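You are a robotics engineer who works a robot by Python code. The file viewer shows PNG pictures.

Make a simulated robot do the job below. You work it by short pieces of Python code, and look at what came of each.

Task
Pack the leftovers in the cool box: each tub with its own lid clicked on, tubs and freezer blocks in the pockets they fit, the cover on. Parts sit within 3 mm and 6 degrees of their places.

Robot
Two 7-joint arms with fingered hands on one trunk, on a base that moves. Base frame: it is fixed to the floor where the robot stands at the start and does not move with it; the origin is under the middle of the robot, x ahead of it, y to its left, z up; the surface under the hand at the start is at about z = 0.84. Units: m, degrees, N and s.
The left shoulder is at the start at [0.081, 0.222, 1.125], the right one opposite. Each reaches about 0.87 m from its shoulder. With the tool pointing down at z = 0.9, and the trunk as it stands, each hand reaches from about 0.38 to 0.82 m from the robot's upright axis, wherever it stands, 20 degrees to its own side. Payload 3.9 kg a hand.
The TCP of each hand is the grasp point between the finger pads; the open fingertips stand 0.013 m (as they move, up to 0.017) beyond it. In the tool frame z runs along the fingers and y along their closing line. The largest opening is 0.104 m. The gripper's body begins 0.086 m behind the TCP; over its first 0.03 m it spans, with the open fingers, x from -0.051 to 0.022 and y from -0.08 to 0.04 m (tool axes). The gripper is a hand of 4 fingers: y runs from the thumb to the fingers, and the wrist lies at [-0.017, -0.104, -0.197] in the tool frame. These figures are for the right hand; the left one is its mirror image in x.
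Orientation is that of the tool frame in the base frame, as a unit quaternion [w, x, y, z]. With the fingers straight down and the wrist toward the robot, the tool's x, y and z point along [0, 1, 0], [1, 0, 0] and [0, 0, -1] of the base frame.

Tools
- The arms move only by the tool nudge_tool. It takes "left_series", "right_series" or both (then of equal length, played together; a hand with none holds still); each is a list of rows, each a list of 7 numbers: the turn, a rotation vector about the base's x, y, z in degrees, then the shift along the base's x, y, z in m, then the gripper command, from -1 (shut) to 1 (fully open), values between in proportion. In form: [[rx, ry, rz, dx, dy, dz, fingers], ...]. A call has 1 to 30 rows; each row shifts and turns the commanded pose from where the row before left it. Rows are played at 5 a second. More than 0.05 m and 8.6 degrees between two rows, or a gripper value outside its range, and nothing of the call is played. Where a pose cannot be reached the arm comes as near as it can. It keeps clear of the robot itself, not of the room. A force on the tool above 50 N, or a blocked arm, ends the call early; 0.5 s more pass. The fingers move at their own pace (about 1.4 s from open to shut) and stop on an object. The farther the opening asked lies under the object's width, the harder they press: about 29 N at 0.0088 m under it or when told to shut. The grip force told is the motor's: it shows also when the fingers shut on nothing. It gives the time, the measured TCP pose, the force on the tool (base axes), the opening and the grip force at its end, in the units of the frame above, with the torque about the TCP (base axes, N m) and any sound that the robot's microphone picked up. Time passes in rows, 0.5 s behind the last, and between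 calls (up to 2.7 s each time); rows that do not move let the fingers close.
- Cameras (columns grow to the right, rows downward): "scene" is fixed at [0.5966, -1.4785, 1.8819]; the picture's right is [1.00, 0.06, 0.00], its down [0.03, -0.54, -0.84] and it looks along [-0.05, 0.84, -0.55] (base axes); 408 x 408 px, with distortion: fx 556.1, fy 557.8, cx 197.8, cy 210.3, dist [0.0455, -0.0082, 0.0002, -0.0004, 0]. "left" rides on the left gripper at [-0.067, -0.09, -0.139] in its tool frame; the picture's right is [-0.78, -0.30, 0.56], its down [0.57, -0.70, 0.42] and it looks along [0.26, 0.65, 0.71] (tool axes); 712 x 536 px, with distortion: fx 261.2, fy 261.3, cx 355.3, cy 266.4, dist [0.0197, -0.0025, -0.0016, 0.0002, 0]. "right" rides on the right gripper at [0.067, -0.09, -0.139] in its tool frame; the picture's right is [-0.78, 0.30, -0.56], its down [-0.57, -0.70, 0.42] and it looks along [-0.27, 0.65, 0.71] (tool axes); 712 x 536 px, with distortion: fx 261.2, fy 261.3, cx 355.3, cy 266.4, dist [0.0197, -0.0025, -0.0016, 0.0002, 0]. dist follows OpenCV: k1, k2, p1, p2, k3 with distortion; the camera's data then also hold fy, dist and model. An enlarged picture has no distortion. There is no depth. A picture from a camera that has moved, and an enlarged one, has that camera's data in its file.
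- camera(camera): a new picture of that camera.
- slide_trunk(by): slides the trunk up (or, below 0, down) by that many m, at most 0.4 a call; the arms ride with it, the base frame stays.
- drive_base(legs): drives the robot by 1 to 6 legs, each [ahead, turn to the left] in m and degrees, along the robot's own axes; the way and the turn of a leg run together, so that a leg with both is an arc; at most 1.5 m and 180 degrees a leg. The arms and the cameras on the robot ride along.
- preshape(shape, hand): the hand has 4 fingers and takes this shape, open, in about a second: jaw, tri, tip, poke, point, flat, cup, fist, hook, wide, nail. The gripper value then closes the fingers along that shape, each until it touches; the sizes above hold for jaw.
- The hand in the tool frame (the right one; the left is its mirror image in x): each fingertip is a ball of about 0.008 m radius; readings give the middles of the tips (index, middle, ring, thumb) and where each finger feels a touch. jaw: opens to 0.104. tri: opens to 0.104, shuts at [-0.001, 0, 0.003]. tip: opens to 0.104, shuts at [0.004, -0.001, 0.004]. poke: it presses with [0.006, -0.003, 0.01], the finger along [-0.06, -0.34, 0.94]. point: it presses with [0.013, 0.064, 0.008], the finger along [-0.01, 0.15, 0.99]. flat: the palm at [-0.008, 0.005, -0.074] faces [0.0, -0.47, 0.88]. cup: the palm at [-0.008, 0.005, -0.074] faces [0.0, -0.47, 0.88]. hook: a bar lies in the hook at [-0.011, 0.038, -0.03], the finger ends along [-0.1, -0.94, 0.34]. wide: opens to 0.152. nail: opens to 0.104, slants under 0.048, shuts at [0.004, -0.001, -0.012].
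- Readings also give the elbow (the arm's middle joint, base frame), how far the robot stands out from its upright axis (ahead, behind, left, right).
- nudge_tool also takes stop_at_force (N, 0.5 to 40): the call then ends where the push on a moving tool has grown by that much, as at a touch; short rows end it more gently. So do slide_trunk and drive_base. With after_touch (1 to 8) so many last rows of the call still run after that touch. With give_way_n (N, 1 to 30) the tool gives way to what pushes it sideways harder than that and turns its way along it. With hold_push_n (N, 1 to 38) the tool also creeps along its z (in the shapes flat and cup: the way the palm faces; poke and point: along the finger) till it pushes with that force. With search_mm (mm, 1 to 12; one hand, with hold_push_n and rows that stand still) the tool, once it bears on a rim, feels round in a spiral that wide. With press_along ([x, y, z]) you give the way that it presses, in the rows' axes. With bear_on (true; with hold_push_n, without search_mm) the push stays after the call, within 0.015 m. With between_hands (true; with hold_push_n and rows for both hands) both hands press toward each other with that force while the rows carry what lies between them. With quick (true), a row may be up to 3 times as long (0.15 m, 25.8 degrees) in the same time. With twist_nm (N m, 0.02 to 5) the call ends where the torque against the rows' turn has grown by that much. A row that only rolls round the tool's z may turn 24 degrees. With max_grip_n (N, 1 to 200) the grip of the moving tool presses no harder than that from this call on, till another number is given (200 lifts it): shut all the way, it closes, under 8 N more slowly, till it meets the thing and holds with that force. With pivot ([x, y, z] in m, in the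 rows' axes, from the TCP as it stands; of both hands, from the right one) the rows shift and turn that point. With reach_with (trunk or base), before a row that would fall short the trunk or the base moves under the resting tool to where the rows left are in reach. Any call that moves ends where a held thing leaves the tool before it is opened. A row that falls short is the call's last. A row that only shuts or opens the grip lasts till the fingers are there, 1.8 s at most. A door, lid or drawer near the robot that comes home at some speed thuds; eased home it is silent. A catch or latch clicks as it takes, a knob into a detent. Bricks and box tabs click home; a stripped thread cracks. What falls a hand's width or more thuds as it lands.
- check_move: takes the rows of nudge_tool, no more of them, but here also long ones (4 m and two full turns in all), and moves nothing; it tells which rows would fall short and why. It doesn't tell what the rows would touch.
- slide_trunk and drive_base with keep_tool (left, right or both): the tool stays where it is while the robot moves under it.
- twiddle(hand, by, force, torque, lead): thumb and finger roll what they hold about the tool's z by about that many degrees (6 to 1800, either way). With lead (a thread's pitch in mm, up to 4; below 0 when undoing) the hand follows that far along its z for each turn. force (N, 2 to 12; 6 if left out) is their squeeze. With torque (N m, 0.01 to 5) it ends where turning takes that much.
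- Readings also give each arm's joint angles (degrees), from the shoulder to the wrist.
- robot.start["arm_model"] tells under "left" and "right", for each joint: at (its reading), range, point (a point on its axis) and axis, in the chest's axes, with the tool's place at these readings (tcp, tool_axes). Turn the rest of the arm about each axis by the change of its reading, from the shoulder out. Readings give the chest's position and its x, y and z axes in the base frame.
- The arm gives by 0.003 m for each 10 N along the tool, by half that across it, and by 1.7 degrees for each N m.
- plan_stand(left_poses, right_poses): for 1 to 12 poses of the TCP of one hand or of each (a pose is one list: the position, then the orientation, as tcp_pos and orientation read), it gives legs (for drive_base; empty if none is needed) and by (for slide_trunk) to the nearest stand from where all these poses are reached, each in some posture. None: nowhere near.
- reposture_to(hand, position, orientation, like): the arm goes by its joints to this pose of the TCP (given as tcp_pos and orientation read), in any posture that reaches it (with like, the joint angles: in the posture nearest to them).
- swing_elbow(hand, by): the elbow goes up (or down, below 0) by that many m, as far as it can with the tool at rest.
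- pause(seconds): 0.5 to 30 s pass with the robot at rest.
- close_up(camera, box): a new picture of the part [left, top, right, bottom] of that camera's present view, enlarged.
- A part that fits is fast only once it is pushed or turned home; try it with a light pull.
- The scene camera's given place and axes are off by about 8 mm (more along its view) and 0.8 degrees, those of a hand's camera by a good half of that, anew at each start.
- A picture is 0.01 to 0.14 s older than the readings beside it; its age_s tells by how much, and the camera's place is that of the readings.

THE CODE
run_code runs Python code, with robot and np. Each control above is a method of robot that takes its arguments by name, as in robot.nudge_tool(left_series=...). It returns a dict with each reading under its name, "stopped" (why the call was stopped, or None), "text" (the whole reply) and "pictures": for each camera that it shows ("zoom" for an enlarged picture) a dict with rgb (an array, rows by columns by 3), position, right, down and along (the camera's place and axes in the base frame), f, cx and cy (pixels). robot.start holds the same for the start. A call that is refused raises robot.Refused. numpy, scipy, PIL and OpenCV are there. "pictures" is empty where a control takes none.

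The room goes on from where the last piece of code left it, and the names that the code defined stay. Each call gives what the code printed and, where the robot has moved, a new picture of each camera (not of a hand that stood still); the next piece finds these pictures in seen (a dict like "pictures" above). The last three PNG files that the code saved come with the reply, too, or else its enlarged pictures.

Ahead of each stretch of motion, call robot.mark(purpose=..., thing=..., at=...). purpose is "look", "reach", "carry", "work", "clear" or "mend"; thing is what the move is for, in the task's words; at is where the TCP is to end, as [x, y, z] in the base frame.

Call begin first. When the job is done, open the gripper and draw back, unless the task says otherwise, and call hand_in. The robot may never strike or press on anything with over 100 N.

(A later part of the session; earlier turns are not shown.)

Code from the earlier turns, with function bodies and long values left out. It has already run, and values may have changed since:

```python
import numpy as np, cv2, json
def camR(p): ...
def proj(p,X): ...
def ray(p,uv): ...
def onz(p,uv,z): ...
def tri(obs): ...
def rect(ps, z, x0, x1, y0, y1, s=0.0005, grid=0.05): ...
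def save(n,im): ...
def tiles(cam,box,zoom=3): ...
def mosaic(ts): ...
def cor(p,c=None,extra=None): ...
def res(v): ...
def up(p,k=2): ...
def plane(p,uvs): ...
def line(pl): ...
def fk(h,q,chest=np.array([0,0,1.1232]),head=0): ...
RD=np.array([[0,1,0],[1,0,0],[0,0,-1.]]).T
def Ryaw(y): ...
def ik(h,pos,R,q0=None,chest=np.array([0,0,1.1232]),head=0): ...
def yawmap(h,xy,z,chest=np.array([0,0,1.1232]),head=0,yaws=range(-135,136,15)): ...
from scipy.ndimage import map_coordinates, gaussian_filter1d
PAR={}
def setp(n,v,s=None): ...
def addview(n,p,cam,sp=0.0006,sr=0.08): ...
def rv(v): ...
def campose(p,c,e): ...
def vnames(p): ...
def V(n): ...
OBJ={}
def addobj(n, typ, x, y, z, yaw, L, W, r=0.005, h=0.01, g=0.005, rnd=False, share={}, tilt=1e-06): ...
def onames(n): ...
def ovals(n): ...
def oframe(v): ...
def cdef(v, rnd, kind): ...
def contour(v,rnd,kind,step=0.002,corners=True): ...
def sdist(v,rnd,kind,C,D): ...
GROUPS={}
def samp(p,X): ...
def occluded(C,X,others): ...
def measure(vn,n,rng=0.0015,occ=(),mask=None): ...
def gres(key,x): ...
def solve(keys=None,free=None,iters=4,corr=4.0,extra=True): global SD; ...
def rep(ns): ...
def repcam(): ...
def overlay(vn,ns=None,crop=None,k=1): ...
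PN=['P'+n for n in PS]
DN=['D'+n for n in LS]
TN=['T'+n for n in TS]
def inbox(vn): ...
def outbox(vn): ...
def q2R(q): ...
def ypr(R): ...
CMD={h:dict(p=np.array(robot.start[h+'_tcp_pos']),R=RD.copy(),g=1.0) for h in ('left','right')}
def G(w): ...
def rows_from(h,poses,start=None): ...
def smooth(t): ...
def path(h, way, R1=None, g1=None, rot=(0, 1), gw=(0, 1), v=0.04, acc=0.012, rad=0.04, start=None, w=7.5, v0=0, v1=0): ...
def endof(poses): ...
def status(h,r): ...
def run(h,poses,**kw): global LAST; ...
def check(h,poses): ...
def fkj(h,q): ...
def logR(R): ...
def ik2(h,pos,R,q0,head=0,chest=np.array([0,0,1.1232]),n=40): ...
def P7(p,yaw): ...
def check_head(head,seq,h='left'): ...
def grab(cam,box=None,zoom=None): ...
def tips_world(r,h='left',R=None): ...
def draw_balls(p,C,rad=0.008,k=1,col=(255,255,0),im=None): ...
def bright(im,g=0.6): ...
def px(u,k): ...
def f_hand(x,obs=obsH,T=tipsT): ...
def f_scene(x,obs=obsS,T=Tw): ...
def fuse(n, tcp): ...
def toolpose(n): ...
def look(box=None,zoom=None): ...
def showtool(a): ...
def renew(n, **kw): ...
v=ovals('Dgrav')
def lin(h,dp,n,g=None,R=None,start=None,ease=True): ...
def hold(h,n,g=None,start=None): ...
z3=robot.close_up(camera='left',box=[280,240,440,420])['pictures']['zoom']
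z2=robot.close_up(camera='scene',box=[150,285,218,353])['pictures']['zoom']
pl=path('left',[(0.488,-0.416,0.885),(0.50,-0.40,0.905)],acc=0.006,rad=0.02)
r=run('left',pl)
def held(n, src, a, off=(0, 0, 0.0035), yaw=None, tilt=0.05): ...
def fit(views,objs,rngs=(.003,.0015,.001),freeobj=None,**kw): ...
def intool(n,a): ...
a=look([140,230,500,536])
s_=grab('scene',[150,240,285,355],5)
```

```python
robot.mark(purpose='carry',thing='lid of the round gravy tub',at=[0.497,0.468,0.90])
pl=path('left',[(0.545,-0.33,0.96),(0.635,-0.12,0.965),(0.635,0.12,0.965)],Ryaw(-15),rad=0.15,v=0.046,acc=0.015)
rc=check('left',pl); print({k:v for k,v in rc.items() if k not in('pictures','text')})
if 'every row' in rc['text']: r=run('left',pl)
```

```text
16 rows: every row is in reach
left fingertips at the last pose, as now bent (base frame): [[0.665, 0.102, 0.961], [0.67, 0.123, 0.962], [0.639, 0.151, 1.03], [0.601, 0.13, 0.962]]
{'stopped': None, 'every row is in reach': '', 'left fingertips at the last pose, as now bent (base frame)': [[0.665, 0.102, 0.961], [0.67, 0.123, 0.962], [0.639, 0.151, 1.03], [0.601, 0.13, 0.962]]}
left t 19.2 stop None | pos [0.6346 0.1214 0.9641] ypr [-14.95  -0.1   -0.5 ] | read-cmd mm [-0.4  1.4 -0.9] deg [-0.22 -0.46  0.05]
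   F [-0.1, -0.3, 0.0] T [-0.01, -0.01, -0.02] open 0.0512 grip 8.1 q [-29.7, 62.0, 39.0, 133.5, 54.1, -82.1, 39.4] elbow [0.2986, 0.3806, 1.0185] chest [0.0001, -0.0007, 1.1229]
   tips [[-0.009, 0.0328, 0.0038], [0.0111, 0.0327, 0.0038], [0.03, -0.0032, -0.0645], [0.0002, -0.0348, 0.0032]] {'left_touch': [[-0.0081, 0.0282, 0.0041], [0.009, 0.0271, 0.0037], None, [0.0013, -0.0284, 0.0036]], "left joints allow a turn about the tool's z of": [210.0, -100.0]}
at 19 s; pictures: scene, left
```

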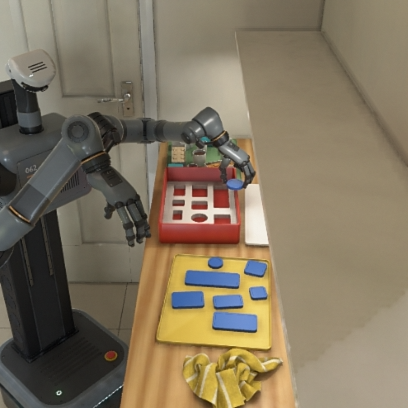

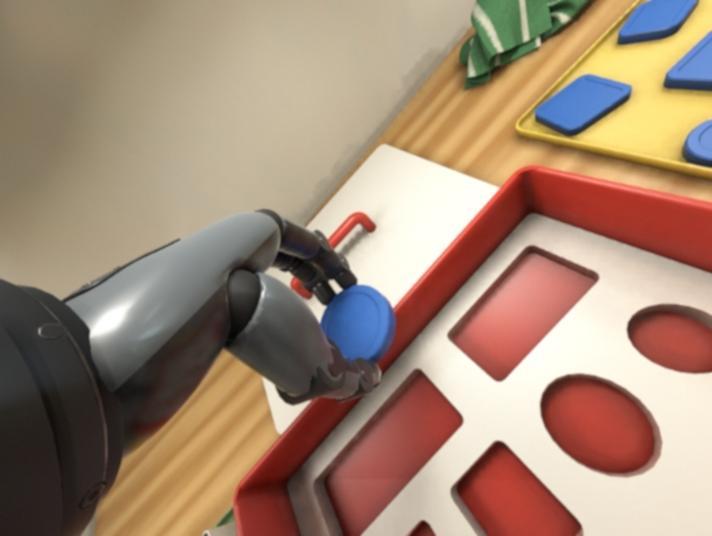

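```python
a=look([220,0,712,536]); s_=grab('scene',[150,120,290,250],5)
DN.remove('Dgrav')
for rng in (.003,.0012):
    for n in PN: measure(a,n,rng,mask=inbox(a))
    for n in DN: measure(a,n,rng)
    solve(iters=3)
repcam(); showtool(a); rep(PN+TN)
held('Hgrav1','Dgrav',a); fit([a],['Hgrav1']); intool('Hgrav1',a);fit([a,s_],['Hgrav1']); intool('Hgrav1',a); rep(['Hgrav1'])
t=ovals('Tgrav')
pl=path('left',[(0.615,0.33,0.965),(t[0],t[1],0.96),(t[0],t[1],0.922)],Ryaw(30),rad=[0.15,0.03],v=0.046,acc=0.015,rot=(0,0.9))
rc=check('left',pl)
if 'every row' in rc['text']: r=run('left',pl)
```

```text
scene [ 4.9  3.6 -4.1] [ 0.26  0.35 -0.1 ] sd [1.29 0.95 1.64 0.03 0.04 0.04]
left [ 3.5 -4.1 -4.5] [-0.12  0.38 -0.22] sd [0.42 0.5  0.64 0.05 0.04 0.05]
right [ 2.5  2.4 -0.1] [-0.32  0.17 -0.52] sd [0.87 0.86 0.87 0.1  0.09 0.09]
tool by vision [0.6357 0.1212 0.9634] [-14.85  -0.06  -0.45] minus cmd [ 0.7  1.2 -1.6] [-0.17 -0.42  0.15]
Pdump    x0.5894 y0.1975 z0.8591 yaw   2.80 L152.6 W55.7 r6.1 h10.0 g5.0  S0:175/0.12 L0:192/0.11 R0:90/0.04 L1:67/0.01 L10:171/0.01
Pcrk     x0.5977 y0.0278 z0.8591 yaw   2.80 L112.6 W55.7 r6.1 h10.0 g5.0  S0:67/0.09 L0:154/0.04 R0:154/0.01 L1:154/0.00 L10:154/0.01
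Pcar     x0.5118 y0.2308 z0.8591 yaw   2.80 L84.6 W55.6 r6.1 h10.0 g5.0  S0:105/0.11 L0:126/0.02 L10:9/0.08
Psaus    x0.4387 y0.2303 z0.8591 yaw   2.80 L77.6 W42.7 r6.1 h10.0 g5.0  S0:84/0.18 L0:106/0.01
Ppeas    x0.5164 y0.1359 z0.8591 yaw   2.80 L55.7 W55.6 r6.1 h10.0 g5.0  S0:96/0.12 L0:96/0.02 R0:30/0.06 L10:58/0.02
Poli     x0.4428 y0.1453 z0.8591 yaw   2.80 L42.7 W42.7 r6.1 h10.0 g5.0  S0:68/0.13 L0:72/0.02
Pgrav    x0.5202 y0.0570 z0.8591 yaw   0.00 L55.4 W55.4 r6.1 h10.0 g5.0  S0:70/0.09 L0:86/0.09 R0:86/0.04 L1:5/0.06 L10:87/0.01
Pberr    x0.5237 y-0.0148 z0.8591 yaw   0.00 L42.5 W42.5 r6.1 h10.0 g5.0  L0:22/0.08 R0:66/0.01 L1:38/0.04 L10:44/0.01
Pb1      x0.4467 y0.0694 z0.8591 yaw   2.80 L60.7 W32.4 r6.1 h10.0 g5.0  S0:80/0.12 L0:32/0.03 R0:17/0.02
Pb2      x0.4505 y-0.0124 z0.8591 yaw   2.80 L60.7 W32.8 r6.1 h10.0 g5.0  R0:80/0.00
Tdump    x0.4166 y0.4567 z0.8931 yaw   5.30 L150.3 W53.3 r6.3 h36.0 g5.0  S0:176/0.10 L0:185/0.02 S4:112/0.10
Tcrk     x0.5815 y0.3781 z0.8930 yaw -65.61 L110.4 W53.4 r6.3 h50.5 g5.0  S0:107/0.06 L0:148/0.02 S4:98/0.10
Tcar     x0.4209 y0.5979 z0.8928 yaw -38.29 L82.4 W53.4 r6.3 h44.0 g5.0  L0:122/0.02 S4:119/0.11
Tsaus    x0.6156 y0.4733 z0.8929 yaw  36.56 L75.3 W40.4 r6.3 h50.5 g5.0  S0:100/0.04 L0:100/0.01 S4:100/0.00
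Tpeas    x0.5996 y0.5749 z0.8928 yaw  12.96 L53.7 W53.4 r6.3 h50.5 g5.0  S0:89/0.11 L0:31/0.00 S4:87/0.10
Tgrav    x0.4969 y0.4661 z0.8928 yaw   0.00 L53.2 W53.2 r6.3 h50.5 g5.0  S0:40/0.11 L0:80/0.03 S4:78/0.10
Tberr    x0.4780 y0.3524 z0.8929 yaw   0.00 L40.2 W40.2 r6.3 h50.5 g5.0  S0:30/0.06 L0:60/0.01 S4:8/0.08
Toli     x0.5014 y0.5550 z0.8912 yaw   3.42 L40.5 W40.4 r6.3 h50.0 g5.0  S4:62/0.10
Hgrav1 in tool [-0.62 -0.28  4.23] rot vs tool (base axes) [-0.97  0.24 -0.  ] sd [0.58, 0.18, 0.85, 0.0, 0.6, 0.66]
Hgrav1 in tool [-0.61 -0.3   4.06] rot vs tool (base axes) [-0.45 -0.04  0.  ] sd [0.12, 0.11, 0.13, 0.0, 0.32, 0.31]
Hgrav1   x0.6353 y0.1207 z0.9594 yaw -14.85 L58.6 W58.6 r9.2 h9.7 g6.4 tilt -0.6 -0.4 L10:86/0.10 S11:91/0.19
13 rows: every row is in reach
left fingertips at the last pose, as now bent (base frame): [[0.531, 0.474, 0.918], [0.52, 0.493, 0.919], [0.478, 0.49, 0.986], [0.467, 0.449, 0.919]]
left t 22.1 stop None | pos [0.4988 0.4665 0.9221] ypr [30.1   0.09 -0.61] | read-cmd mm [1.9 0.4 0.1] deg [ 0.38 -0.49  0.1 ]
   F [0.1, 0.3, 0.3] T [0.02, -0.02, -0.01] open 0.0515 grip 7.9 q [-47.0, 21.8, 70.3, 129.8, 43.2, -85.0, 27.0] elbow [0.0971, 0.3483, 0.9509] chest [-0.0001, 0.0004, 1.1254]
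   tips [[-0.0109, 0.0342, 0.004], [0.0111, 0.0327, 0.0038], [0.03, -0.0032, -0.0645], [-0.0009, -0.0346, 0.0029]] {'left_touch': [[-0.0078, 0.0291, 0.0044], [0.0093, 0.0283, 0.0041], None, [0.0001, -0.0287, 0.0037]], "left joints allow a turn about the tool's z of": [150.0, -80.0]}
at 22 s; pictures: scene, left, 166_zoom.png, 167_zoom.png, 168_zoom.png
```

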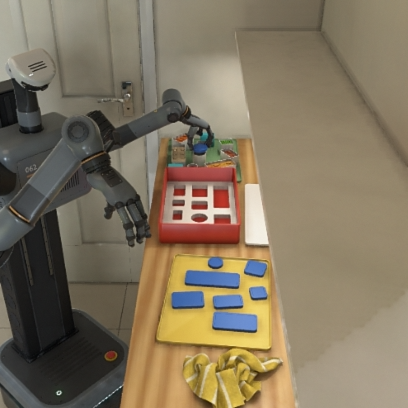

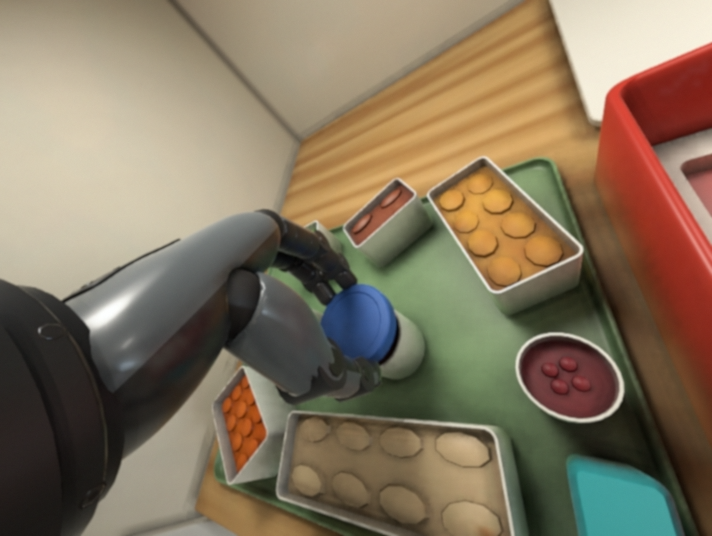

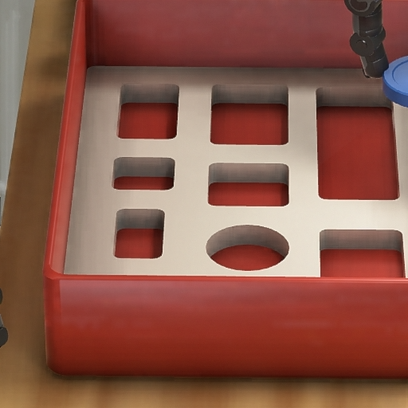

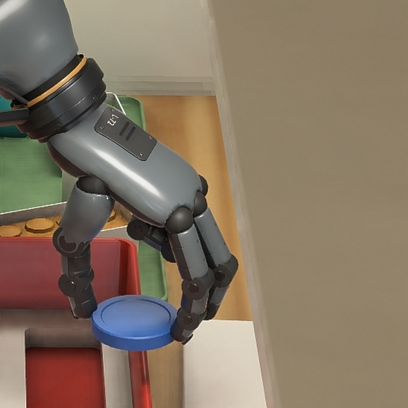

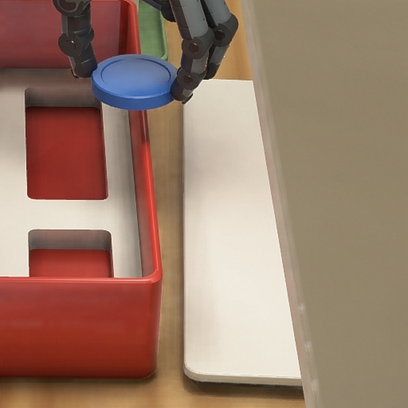

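```python
setp('tub.z',0.8928,0.01)
for n in TN: OBJ[n]['n']['z']='tub.z'
a=look([200,140,712,536]); s_=grab('scene',[160,118,245,186],6)
held('Hgrav2','Dgrav',a,off=(-.0006,-.0003,.004))
for rng in (.003,.0015,.001):
    for n in TN: measure(a,n,rng,occ=['Hgrav2']); measure(s_,n,rng,occ=['Hgrav2'],mask=outbox(s_))
    measure(a,'Hgrav2',rng); measure(s_,'Hgrav2',rng)
    solve(iters=2)
repcam(); showtool(a); rep(TN+['Hgrav2']); intool('Hgrav2',a)
print('tub - lid',((ovals('Tgrav')-ovals('Hgrav2'))[:3]*1000).round(2))
save('a.png',overlay(a)); save('b.png',overlay(s_,k=2))
```

```text
scene [ 4.5  4.2 -3.7] [ 0.28  0.37 -0.1 ] sd [1.21 0.82 1.52 0.02 0.04 0.03]
left [ 3.3 -4.  -4.5] [-0.12  0.39 -0.21] sd [0.4  0.47 0.61 0.05 0.04 0.04]
right [ 2.5  2.  -0.1] [-0.34  0.17 -0.51] sd [0.86 0.83 0.83 0.09 0.09 0.09]
tool by vision [0.4985 0.4671 0.922 ] [ 3.007e+01  3.000e-02 -3.800e-01] minus cmd [1.6 1.  0. ] [ 0.22 -0.32  0.07]
Tdump    x0.4170 y0.4572 z0.8929 yaw   5.31 L150.4 W53.4 r6.4 h36.0 g5.0  S0:176/0.11 L0:185/0.03 S4:112/0.12 L12:97/0.01 S13:122/0.10
Tcrk     x0.5818 y0.3785 z0.8929 yaw -65.63 L110.4 W53.4 r6.4 h50.5 g5.0  S0:107/0.06 L0:148/0.03 S4:98/0.12 L12:148/0.00 S13:100/0.10
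Tcar     x0.4213 y0.5982 z0.8929 yaw -38.28 L82.4 W53.4 r6.4 h44.0 g5.0  L0:122/0.05 S4:119/0.14 L12:120/0.00 S13:82/0.18
Tsaus    x0.6160 y0.4736 z0.8929 yaw  36.53 L75.4 W40.4 r6.4 h50.5 g5.0  S0:100/0.05 L0:100/0.01 S4:100/0.04 L12:100/0.00 S13:100/0.10
Tpeas    x0.6001 y0.5750 z0.8929 yaw  12.95 L53.6 W53.4 r6.4 h50.5 g5.0  S0:89/0.11 L0:31/0.06 S4:87/0.13 L12:16/0.01 S13:92/0.10
Tgrav    x0.4973 y0.4664 z0.8929 yaw   0.00 L53.2 W53.2 r6.4 h50.5 g5.0  S0:40/0.11 L0:80/0.03 S4:78/0.10
Tberr    x0.4783 y0.3527 z0.8929 yaw   0.00 L40.2 W40.2 r6.4 h50.5 g5.0  S0:30/0.06 L0:60/0.03 S4:8/0.10 L12:60/0.00 S13:26/0.10
Toli     x0.5020 y0.5519 z0.8929 yaw   3.26 L40.3 W40.2 r6.4 h50.0 g5.0  S4:62/0.13 S13:26/0.20
Hgrav2   x0.4990 y0.4663 z0.9178 yaw  30.04 L58.6 W58.6 r9.2 h9.8 g6.4 tilt 0.0 -0.6 L12:71/0.09 S13:51/0.19
Hgrav2 in tool [-0.88 -0.05  4.23] rot vs tool (base axes) [-0.19 -0.31 -0.03] sd [0.59, 0.6, 0.74, 0.0, 0.41, 0.51]
tub - lid [ -1.67   0.14 -24.86]
at 22 s; pictures: a.png, b.png
```

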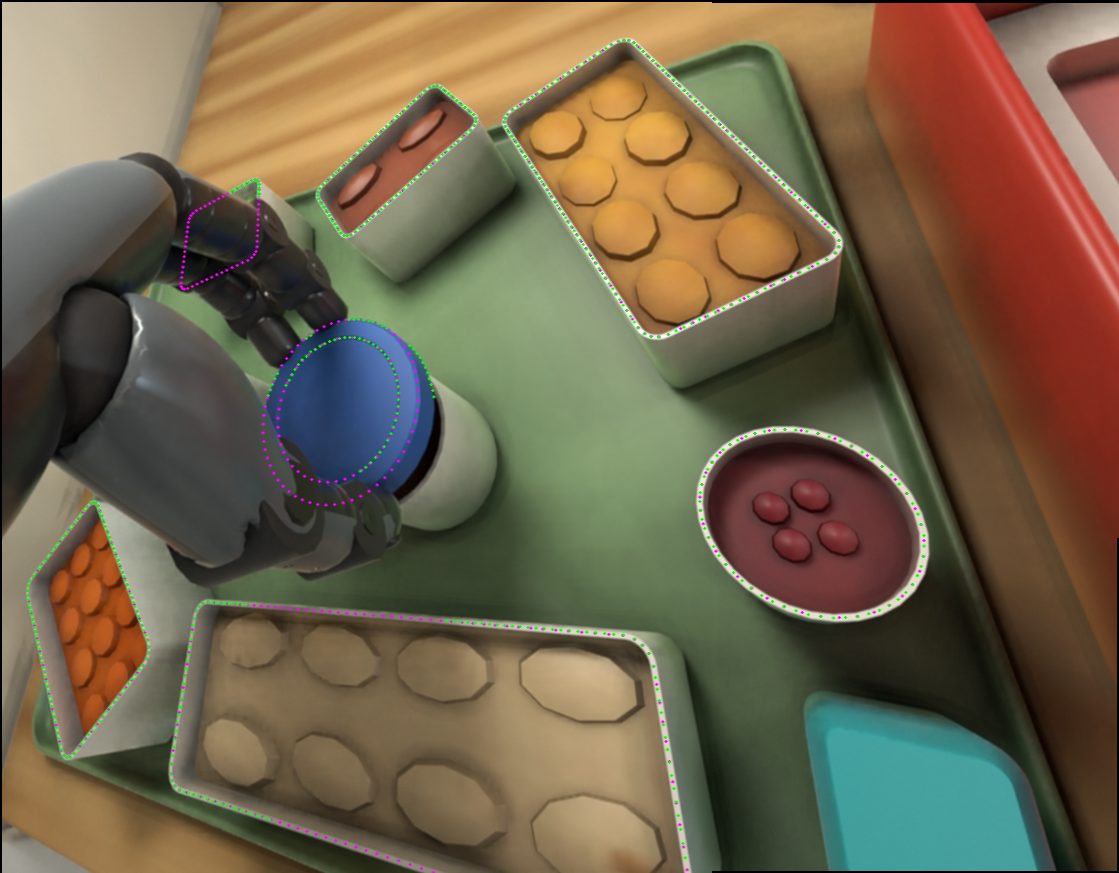

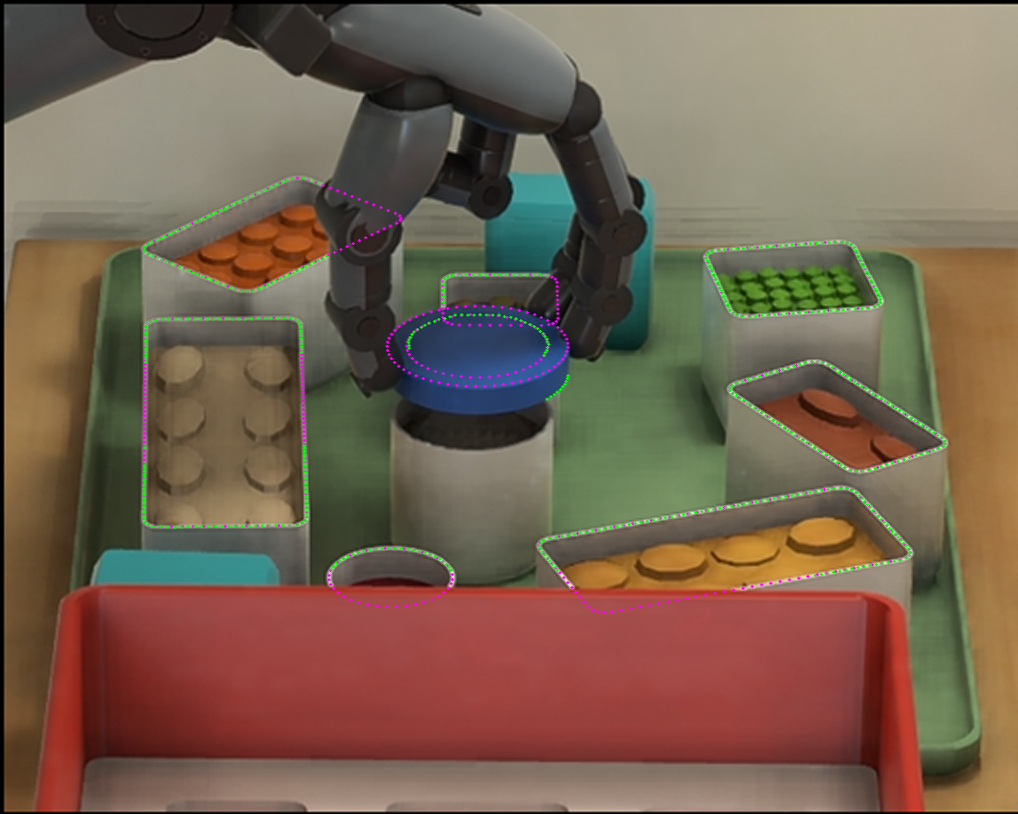

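```python
_measure0=measure
def measure_tbot(vn,n,rng=0.0015,mask=None):
    p=V(vn); o=OBJ[n]; v=ovals(n); C=p['position']
    X,N=contour(v,o['rnd'],'bot'); T=np.cross(N,oframe(v)[1][:,2]); st=0.0001; s=np.arange(-rng-.0018,rng+.0018+1e-9,st)
    Gd=X[:,None,None]+N[:,None,None]*s[None,:,None,None]+T[:,None,None]*np.linspace(-.0008,.0008,5)[None,None,:,None]
    im,ok=samp(p,Gd); im=im.mean(2); ok=ok.all((1,2)); k=np.arange(len(X))
    ch=(im[...,1]-(im[...,0]+im[...,2])/2)/(im.mean(2)+5)*100; g=gaussian_filter1d(ch,3,axis=1,order=1)
    i=np.where(np.abs(s)<=rng,g,-1e9).argmax(1); facing=((C-X)*N).sum(1)/np.linalg.norm(C-X,axis=1)
    good=ok&(np.abs(s[i])<rng-1.5*st)&(g[k,i]>0.35)&(facing>0.08)&(ch[k,np.clip(i+15,0,len(s)-1)]>17)
    return X,N,s[i],good
def tubcheck(vn,n):
    X,N,d,good=measure_tbot(vn,n,0.003)
    if good.sum()>4:
        A=N[good,:2]; sol=np.linalg.lstsq(np.vstack([A,np.eye(2)*0.3]),np.r_[d[good],0,0],rcond=None)[0]
        print(vn,n,'foot points',good.sum(),'offsets mm',(np.percentile(d[good],[10,50,90])*1000).round(1),'shift',(sol*1000).round(2))
    else: print(vn,n,'foot not seen')
for n in TN: PAR[OBJ[n]['n']['h']]=0.0498
for n in TN: tubcheck(a,n)
def tubs_overlay(vn,ns,k=1,crop=60):
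    p=V(vn); im=cv2.resize(p['rgb'],None,fx=k,fy=k,interpolation=cv2.INTER_CUBIC); al=[]
    for n in ns:
        for kind,col in ((('rim',(255,0,255)),('bot',(255,255,0))) if OBJ[n]['typ']=='tub' else (('top',(0,255,0)),('groove',(0,255,0)),('bot',(0,255,255))) if OBJ[n]['typ']=='lid' else (('top',(0,255,0)),)):
            U=(proj(p,contour(ovals(n),OBJ[n]['rnd'],kind,0.003)[0])+.5)*k-.5; al.append(U)
            for u in U: cv2.circle(im,(int(u[0]*8),int(u[1]*8)),7,col,-1,cv2.LINE_AA,3)
    U=np.vstack(al); lo=np.maximum(U.min(0)-crop,0).astype(int); hi=(U.max(0)+crop).astype(int); return bright(im[lo[1]:hi[1],lo[0]:hi[0]],0.75)
d=(ovals('Tgrav')-ovals('Hgrav2'))[:3]; d[2]+=0.0098+0.0025
r=run('left',lin('left',d,4,R=rv(np.radians([0,0.3,0]))@CMD['left']['R']))
a=look([200,140,712,536]); s_=grab('scene',[160,118,245,186],6)
fit([a],[n for n in TN if n!='Tgrav'],freeobj=[]); showtool(a)
held('Hgrav3','Dgrav',a,off=(-.0007,-.0002,.0041)); fit([a,s_],['Hgrav3']); rep(['Hgrav3']); intool('Hgrav3',a)
print('tub - lid',((ovals('Tgrav')-ovals('Hgrav3'))[:3]*1000).round(2)); tubcheck(a,'Tgrav');tubcheck(s_,'Tgrav')
save('a.png',tubs_overlay(a,['Tgrav','Hgrav3'],3)); save('b.png',tubs_overlay(s_,['Tgrav','Hgrav3'],5))
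```

```text
L12 Tdump foot points 20 offsets mm [-0.6 -0.6 -0.5] shift [-0.05  0.57]
L12 Tcrk foot points 22 offsets mm [-1.6 -1.5 -1.4] shift [1.52 0.28]
L12 Tcar foot not seen
L12 Tsaus foot points 29 offsets mm [-2.8 -2.6 -2.4] shift [2.3  1.46]
L12 Tpeas foot points 17 offsets mm [-2.7 -2.1  0.9] shift [-0.14  1.64]
L12 Tgrav foot points 27 offsets mm [-1.9 -1.7 -1. ] shift [0.58 1.81]
L12 Tberr foot not seen
L12 Toli foot not seen
left t 23.2 stop None | pos [0.4961 0.4661 0.9095] ypr [30.    0.2   0.11] | read-cmd mm [ 0.8 -0.1  0.1] deg [ 0.11 -0.1  -0.  ]
   F [-0.5, 0.3, 0.0] T [0.0, 0.05, 0.01] open 0.0514 grip 7.8 q [-46.9, 20.7, 68.8, 129.5, 41.9, -84.0, 26.6] elbow [0.0954, 0.345, 0.9513] chest [-0.0003, 0.0005, 1.1254]
   tips [[-0.0109, 0.0342, 0.004], [0.0111, 0.0327, 0.0038], [0.03, -0.0032, -0.0645], [0.0006, -0.035, 0.0038]] {'left_touch': [[-0.0078, 0.0293, 0.0035], [0.0083, 0.0281, 0.0044], None, [0.0003, -0.0297, 0.0024]], "left joints allow a turn about the tool's z of": [160.0, -60.0]}
tool by vision [0.4968 0.4665 0.9093] [30.05  0.23  0.06] minus cmd [ 1.5  0.3 -0.1] [ 0.17 -0.13  0.05]
Hgrav3   x0.4971 y0.4661 z0.9049 yaw  30.05 L58.6 W58.6 r9.2 h9.8 g6.4 tilt 0.9 0.4 L14:81/0.10 S15:66/0.11
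Hgrav3 in tool [-0.53  0.04  4.37] rot vs tool (base axes) [ 0.71  0.25 -0.  ] sd [0.11, 0.17, 0.21, 0.0, 0.34, 0.48]
tub - lid [  0.23   0.32 -12.02]
L14 Tgrav foot points 30 offsets mm [-2.  -1.7 -1. ] shift [0.62 1.91]
S15 Tgrav foot points 8 offsets mm [-2.5 -2.4 -2.3] shift [-1.46  1.93]
at 23 s; pictures: scene, left, a.png, b.png
```

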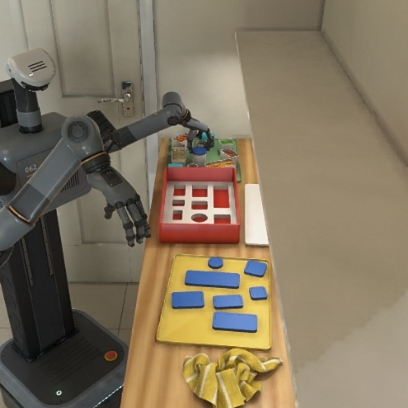

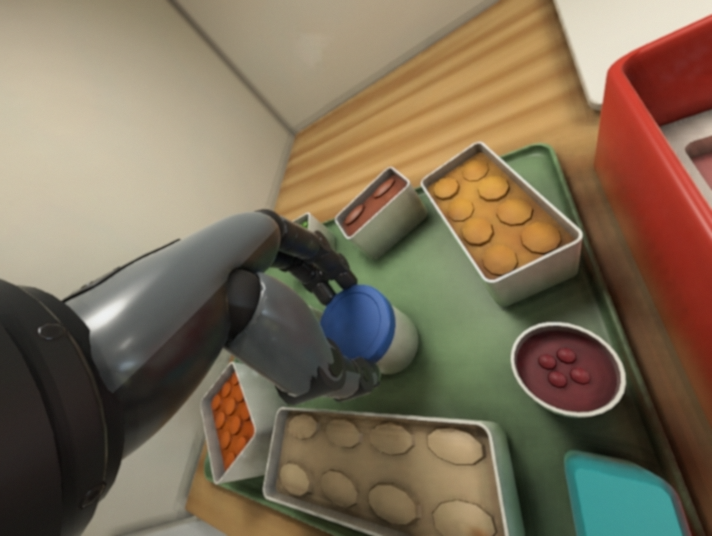

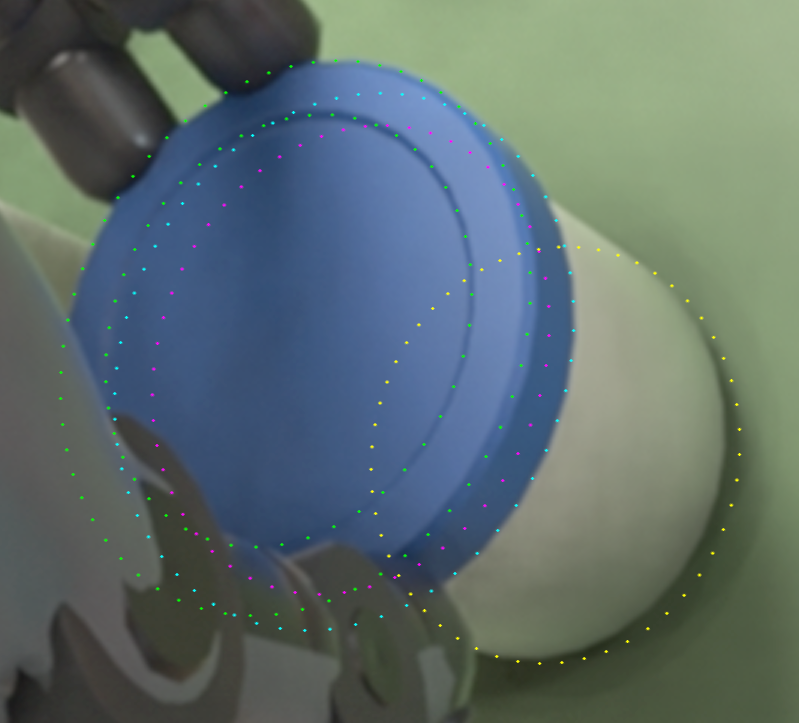

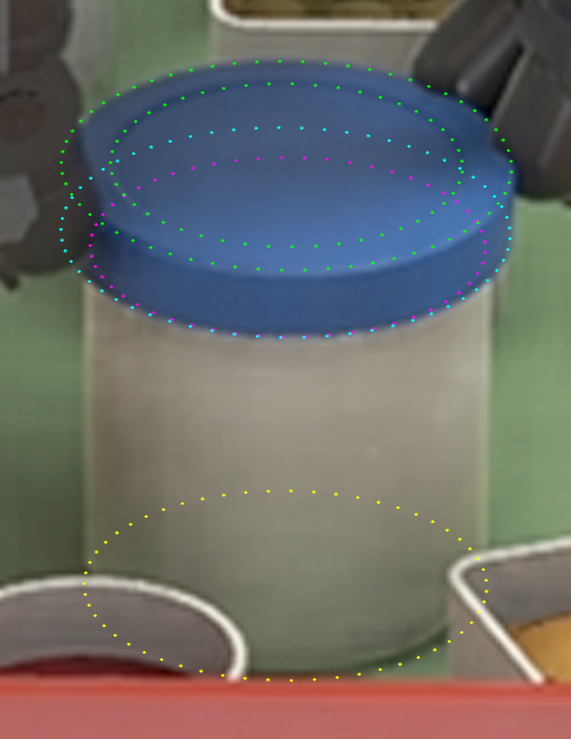

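```python
def extra_text(r): return [l for l in r['text'].split('\n') if not any(l.startswith(k) for k in ('time','left_','right_','trunk','robot x','stands','chest','left joints','at '))]
robot.mark(purpose='work',thing='lid of the round gravy tub',at=[0.497,0.4667,0.899])
pl=lin('left',[0.0002,0.0003,-0.0015],1,R=rv(np.radians([-0.5,-0.2,0]))@CMD['left']['R']); pl+=lin('left',[0,0,-0.0105],10,start=endof(pl),ease=False); pl+=hold('left',2,start=endof(pl))
r=run('left',pl,stop_at_force=5); print(extra_text(r))
def seatcheck(name,tub,src,tag,off=(0,0,0.004),yaw=None,pics=True,others=None):
    a=look([200,140,712,536]); s_=grab('scene',[160,118,245,186],6)
    fit([a],others if others is not None else [n for n in TN if n!=tub],freeobj=[]); showtool(a)
    held(tag,src,a,off=off,yaw=yaw); fit([a,s_],[tag]); rep([tag]); intool(tag,a)
    d=ovals(tub)-ovals(tag); print('tub - lid',(d[:3]*1000).round(2),'yaw',round((np.degrees(d[3])+45)%90-45,2))
    if pics: save('a.png',tubs_overlay(a,[tub,tag],3)); save('b.png',tubs_overlay(s_,[tub,tag],5))
    return a,s_
a,s_=seatcheck('grav','Tgrav','Dgrav','Hgrav4')
```

```text
left t 26.0 stop None | pos [0.497  0.4668 0.9004] ypr [30.   -0.4  -0.23] | read-cmd mm [1.5 0.3 3. ] deg [ 0.27 -0.5   0.  ]
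   F [0.2, -1.3, 3.9] T [0.02, 0.02, -0.04] open 0.0514 grip 7.1 q [-46.4, 19.4, 67.9, 129.1, 41.2, -82.3, 26.0] elbow [0.0927, 0.3411, 0.9439] chest [-0.0003, -0.001, 1.1243]
   tips [[-0.0109, 0.0342, 0.004], [0.0111, 0.0327, 0.0038], [0.03, -0.0032, -0.0645], [0.0006, -0.035, 0.0038]] {'left_mean force': [-0.2, 0.38, 3.99], 'left_touch': [[-0.0082, 0.0281, 0.0029], [0.0093, 0.0275, 0.0041], None, [-0.0003, -0.0292, 0.0025]], 'right_mean force': [0.31, -0.09, -0.17], "left joints allow a turn about the tool's z of": [170.0, -60.0]}
[]
tool by vision [0.4968 0.4669 0.9   ] [30.05 -0.44 -0.24] minus cmd [1.3 0.4 2.6] [ 0.24 -0.53  0.05]
Hgrav4   x0.4975 y0.4666 z0.8967 yaw  30.05 L58.6 W58.6 r9.2 h9.8 g6.4 tilt -0.2 -0.0 L16:81/0.08 S17:59/0.13
Hgrav4 in tool [-0.58  0.45  3.33] rot vs tool (base axes) [ 0.02  0.42 -0.  ] sd [0.11, 0.18, 0.22, 0.0, 0.35, 0.46]
tub - lid [-0.16 -0.16 -3.78] yaw -30.05
at 26 s; pictures: scene, left, a.png, b.png
```

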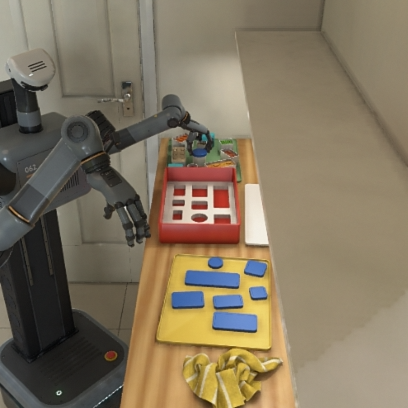

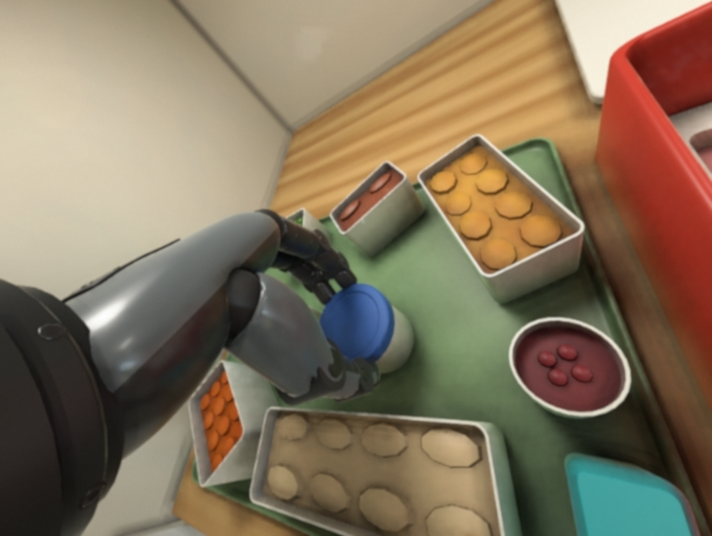

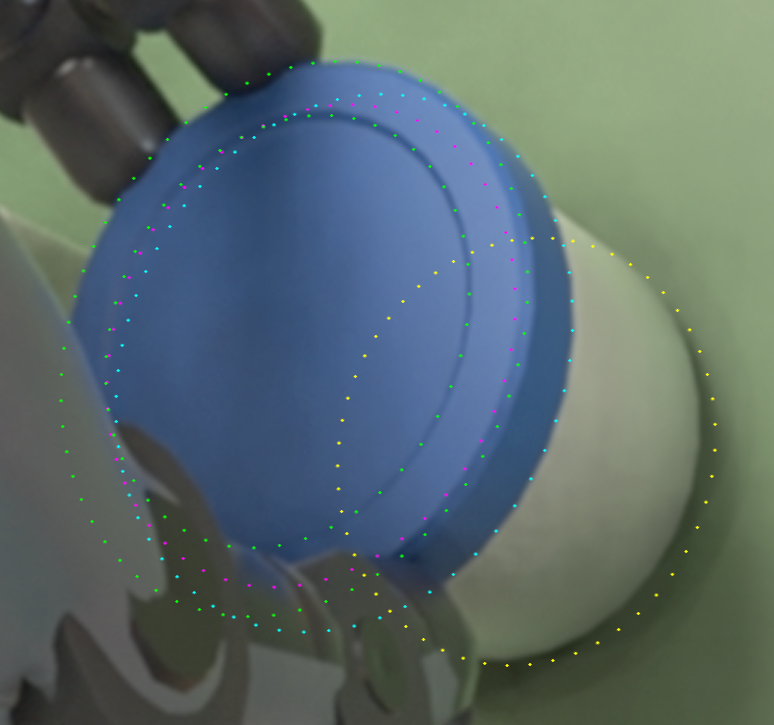

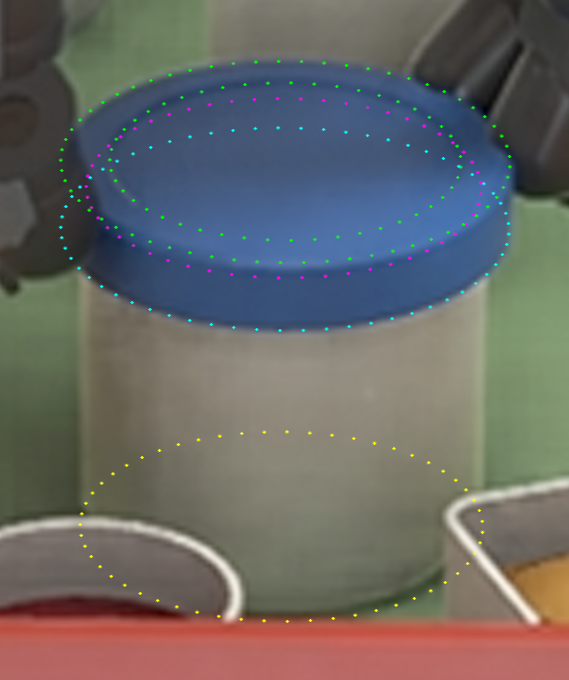

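```python
pl=lin('left',[0,0,-0.007],8,G(0.043),ease=False); pl=[(p,R,G(0.043)) for p,R,g in pl]; pl+=hold('left',2,start=endof(pl))
r=run('left',pl,stop_at_force=20); print(extra_text(r)); print([l for l in r['text'].split('\n') if 'sound' in l or 'click' in l])
a,s_=seatcheck('grav','Tgrav','Dgrav','Hgrav5',off=(-0.0005,0.0004,0.001))
```

```text
left t 28.3 stop None | pos [0.4953 0.4656 0.898 ] ypr [30.   -0.42 -0.64] | read-cmd mm [-0.2 -0.9  7.6] deg [ 0.45 -0.87  0.  ]
   F [0.7, 0.4, 13.6] T [-0.03, 0.02, -0.01] open 0.0482 grip 19.0 q [-46.3, 18.9, 67.5, 129.1, 40.6, -81.7, 25.8] elbow [0.0908, 0.3353, 0.9422] chest [-0.0006, -0.0003, 1.1244]
   tips [[-0.0105, 0.0332, 0.0048], [0.011, 0.0327, 0.0044], [0.0297, -0.0045, -0.0641], [-0.0007, -0.0338, 0.0033]] {'left_mean force': [0.73, 1.4, 12.54], 'left_touch': [[-0.0076, 0.0283, 0.004], [0.0095, 0.028, 0.0043], None, [-0.0011, -0.0283, 0.0032]], 'right_mean force': [0.1, -0.32, 0.07], "left joints allow a turn about the tool's z of": [180.0, -60.0], 'heard': 'snap'}
['heard: snap']
[]
tool by vision [0.4962 0.4665 0.8976] [30.02 -0.42 -0.53] minus cmd [ 0.7 -0.   7.2] [ 0.4  -0.77  0.02]
Hgrav5   x0.4973 y0.4662 z0.8954 yaw  30.02 L58.6 W58.6 r9.2 h9.8 g6.4 tilt -0.2 -0.0 L18:77/0.09 S19:65/0.15
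Hgrav5 in tool [-0.83  0.78  2.21] rot vs tool (base axes) [-0.08  0.65  0.  ] sd [0.12, 0.18, 0.22, 0.0, 0.34, 0.47]
tub - lid [-0.03  0.25 -2.51] yaw -30.02
at 28 s; pictures: scene, a.png, b.png
```

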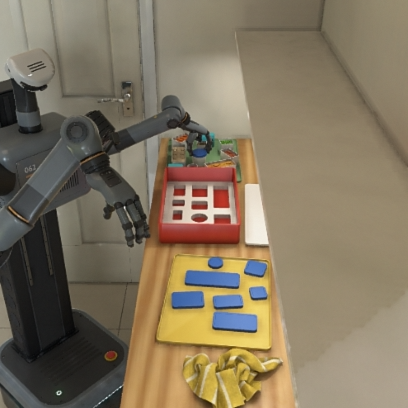

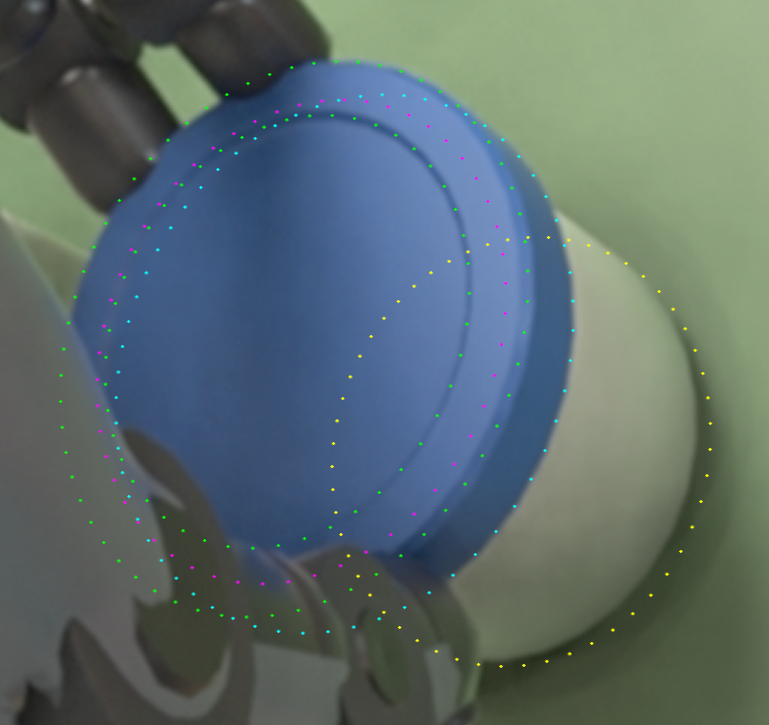

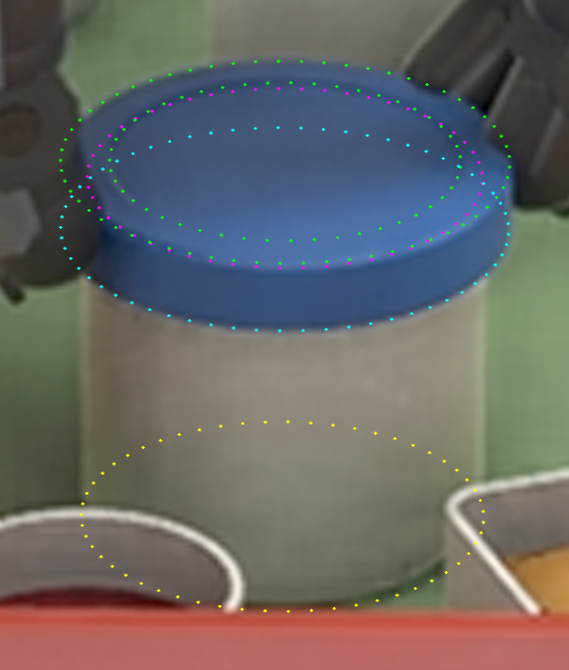

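```python
def closed(n,tag):
    # the tub is lidded: from now on its lid is the thing to see
    C='C'+n; OBJ[C]={'typ':'lid','rnd':OBJ[tag]['rnd'],'n':dict(OBJ[tag]['n'])}; v=ovals(tag)
    for k,val,s in (('x',v[0],.01),('y',v[1],.01),('z',0.8954,.002),('yaw',v[3],1e-6 if OBJ[C]['rnd'] else .1),('tx',0,1e-6),('ty',0,1e-6)):
        OBJ[C]['n'][k]=f'{C}.{k}'; setp(f'{C}.{k}',val,s)
    TN.remove('T'+n); CN.append(C)
CN=[]; closed('grav','Hgrav5')
def release(w,up):
    pl=lin('left',[0,0,up],1); pl+=lin('left',[0,0,0.0005],2,start=endof(pl)); pl[1]=(pl[1][0],pl[1][1],G(w)); pl[2]=(pl[2][0],pl[2][1],G(w)); return pl
def go(pl,**kw):
    rc=robot.check_move(left_series=rows_from('left',pl[:30])); ok='every row' in rc['text']
    if not ok: print(len(pl),'rows:',rc['text']); return None
    return run('left',pl,**kw)
robot.mark(purpose='clear',thing='lid of the round gravy tub',at=[0.497,0.467,0.93])
pl=release(0.066,0.007); e=endof(pl)
v=ovals('Dberr')
pl2=path('left',[(e['p'][0],e['p'][1],0.96),(0.615,0.33,0.962),(0.64,0.08,0.962),(v[0],v[1],0.955),(v[0],v[1],0.870)],Ryaw(-10),G(0.058),start=e,rad=[0.04,0.12,0.12,0.06],v=0.048,acc=0.016,rot=(0.05,0.6),gw=(0.1,0.3))
print(len(pl),len(pl2))
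for p,R,g in pl2: print(p.round(3),ypr(R)[0],round(g,2))
```

```text
3 21
[0.495 0.467 0.907] 30.0 0.27
[0.496 0.466 0.931] 30.0 0.27
[0.504 0.457 0.953] 28.98 0.27
[0.522 0.436 0.96 ] 27.05 0.26
[0.551 0.403 0.961] 23.43 0.22
[0.579 0.365 0.961] 18.71 0.17
[0.601 0.323 0.962] 13.48 0.13
[0.615 0.279 0.962] 8.05 0.12
[0.624 0.232 0.962] 2.73 0.12
[0.629 0.185 0.962] -2.16 0.12
[0.632 0.138 0.962] -6.33 0.12
[0.631 0.091 0.961] -9.45 0.12
[0.627 0.044 0.961] -10.0 0.12
[ 0.62  -0.003  0.96 ] -10.0 0.12
[ 0.61  -0.049  0.958] -10.0 0.12
[ 0.599 -0.095  0.957] -10.0 0.12
[ 0.589 -0.134  0.952] -10.0 0.12
[ 0.584 -0.157  0.934] -10.0 0.12
[ 0.582 -0.167  0.903] -10.0 0.12
[ 0.582 -0.167  0.879] -10.0 0.12
[ 0.582 -0.167  0.87 ] -10.0 0.12
at 28 s; pictures: none, as the robot has not moved
```

```python
robot.mark(purpose='clear',thing='lid of the round gravy tub',at=[0.497,0.467,0.899])
r=go(pl)
robot.mark(purpose='reach',thing='lid of the small round berry tub',at=[v[0],v[1],0.856])
r=go(pl2)
def lidlook(n,box=[140,140,600,536]):
    a=look(box)
    fit([a],DN,freeobj=[],rngs=(.003,.0012)); p,R=showtool(a)
    print(n,'in tool',((ovals(n)[:3]-p)@R*1000).round(1)); rep([n])
    save('a.png',overlay(a,DN)); return a,p,R
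a,p,R=lidlook('Dberr')
```

```text
left t 29.8 stop None | pos [0.4947 0.4679 0.8977] ypr [30.1  -0.55 -0.19] | read-cmd mm [-0.8  1.4 -0.2] deg [ 0.11 -0.54  0.1 ]
   F [0.5, 0.4, 0.2] T [0.01, 0.01, -0.02] open 0.067 grip 0.1 q [-46.4, 19.1, 67.9, 129.1, 41.1, -82.2, 25.9] elbow [0.091, 0.3358, 0.944] chest [0.0, 0.0006, 1.1256]
   tips [[-0.0102, 0.0413, 0.0043], [0.0102, 0.0409, 0.0041], [0.0296, -0.0071, -0.0551], [0.0, -0.0415, 0.0032]] {"left joints allow a turn about the tool's z of": [170.0, -60.0]}
left t 34.6 stop None | pos [ 0.5825 -0.167   0.8719] ypr [-9.82  0.35 -0.3 ] | read-cmd mm [ 0.9 -0.1  1.9] deg [ 0.29 -0.35  0.18]
   F [0.3, 0.0, -0.3] T [-0.04, 0.01, -0.03] open 0.0582 grip 0.1 q [29.9, 60.3, -40.8, 124.1, 27.9, -93.7, 84.9] elbow [0.4493, 0.2114, 1.006] chest [-0.0001, -0.0007, 1.1253]
   tips [[-0.01, 0.0369, 0.0036], [0.011, 0.0381, 0.0045], [0.0303, -0.0068, -0.0539], [0.0003, -0.0377, 0.003]] {"left joints allow a turn about the tool's z of": [250.0, -80.0]}
tool by vision [ 0.5814 -0.1664  0.8703] [-9.77  0.24 -0.09] minus cmd [-0.2  0.6  0.3] [ 0.22 -0.13  0.23]
Dberr in tool [-0.6  0.2 17.6]
Dberr    x0.5816 y-0.1669 z0.8527 yaw   0.00 L45.6 W45.6 r9.2 h9.8 g6.4  R0:100/0.05 L1:57/0.02 S6:85/0.11 L10:20/0.09 L20:87/0.06
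at 35 s; pictures: scene, left, a.png
```

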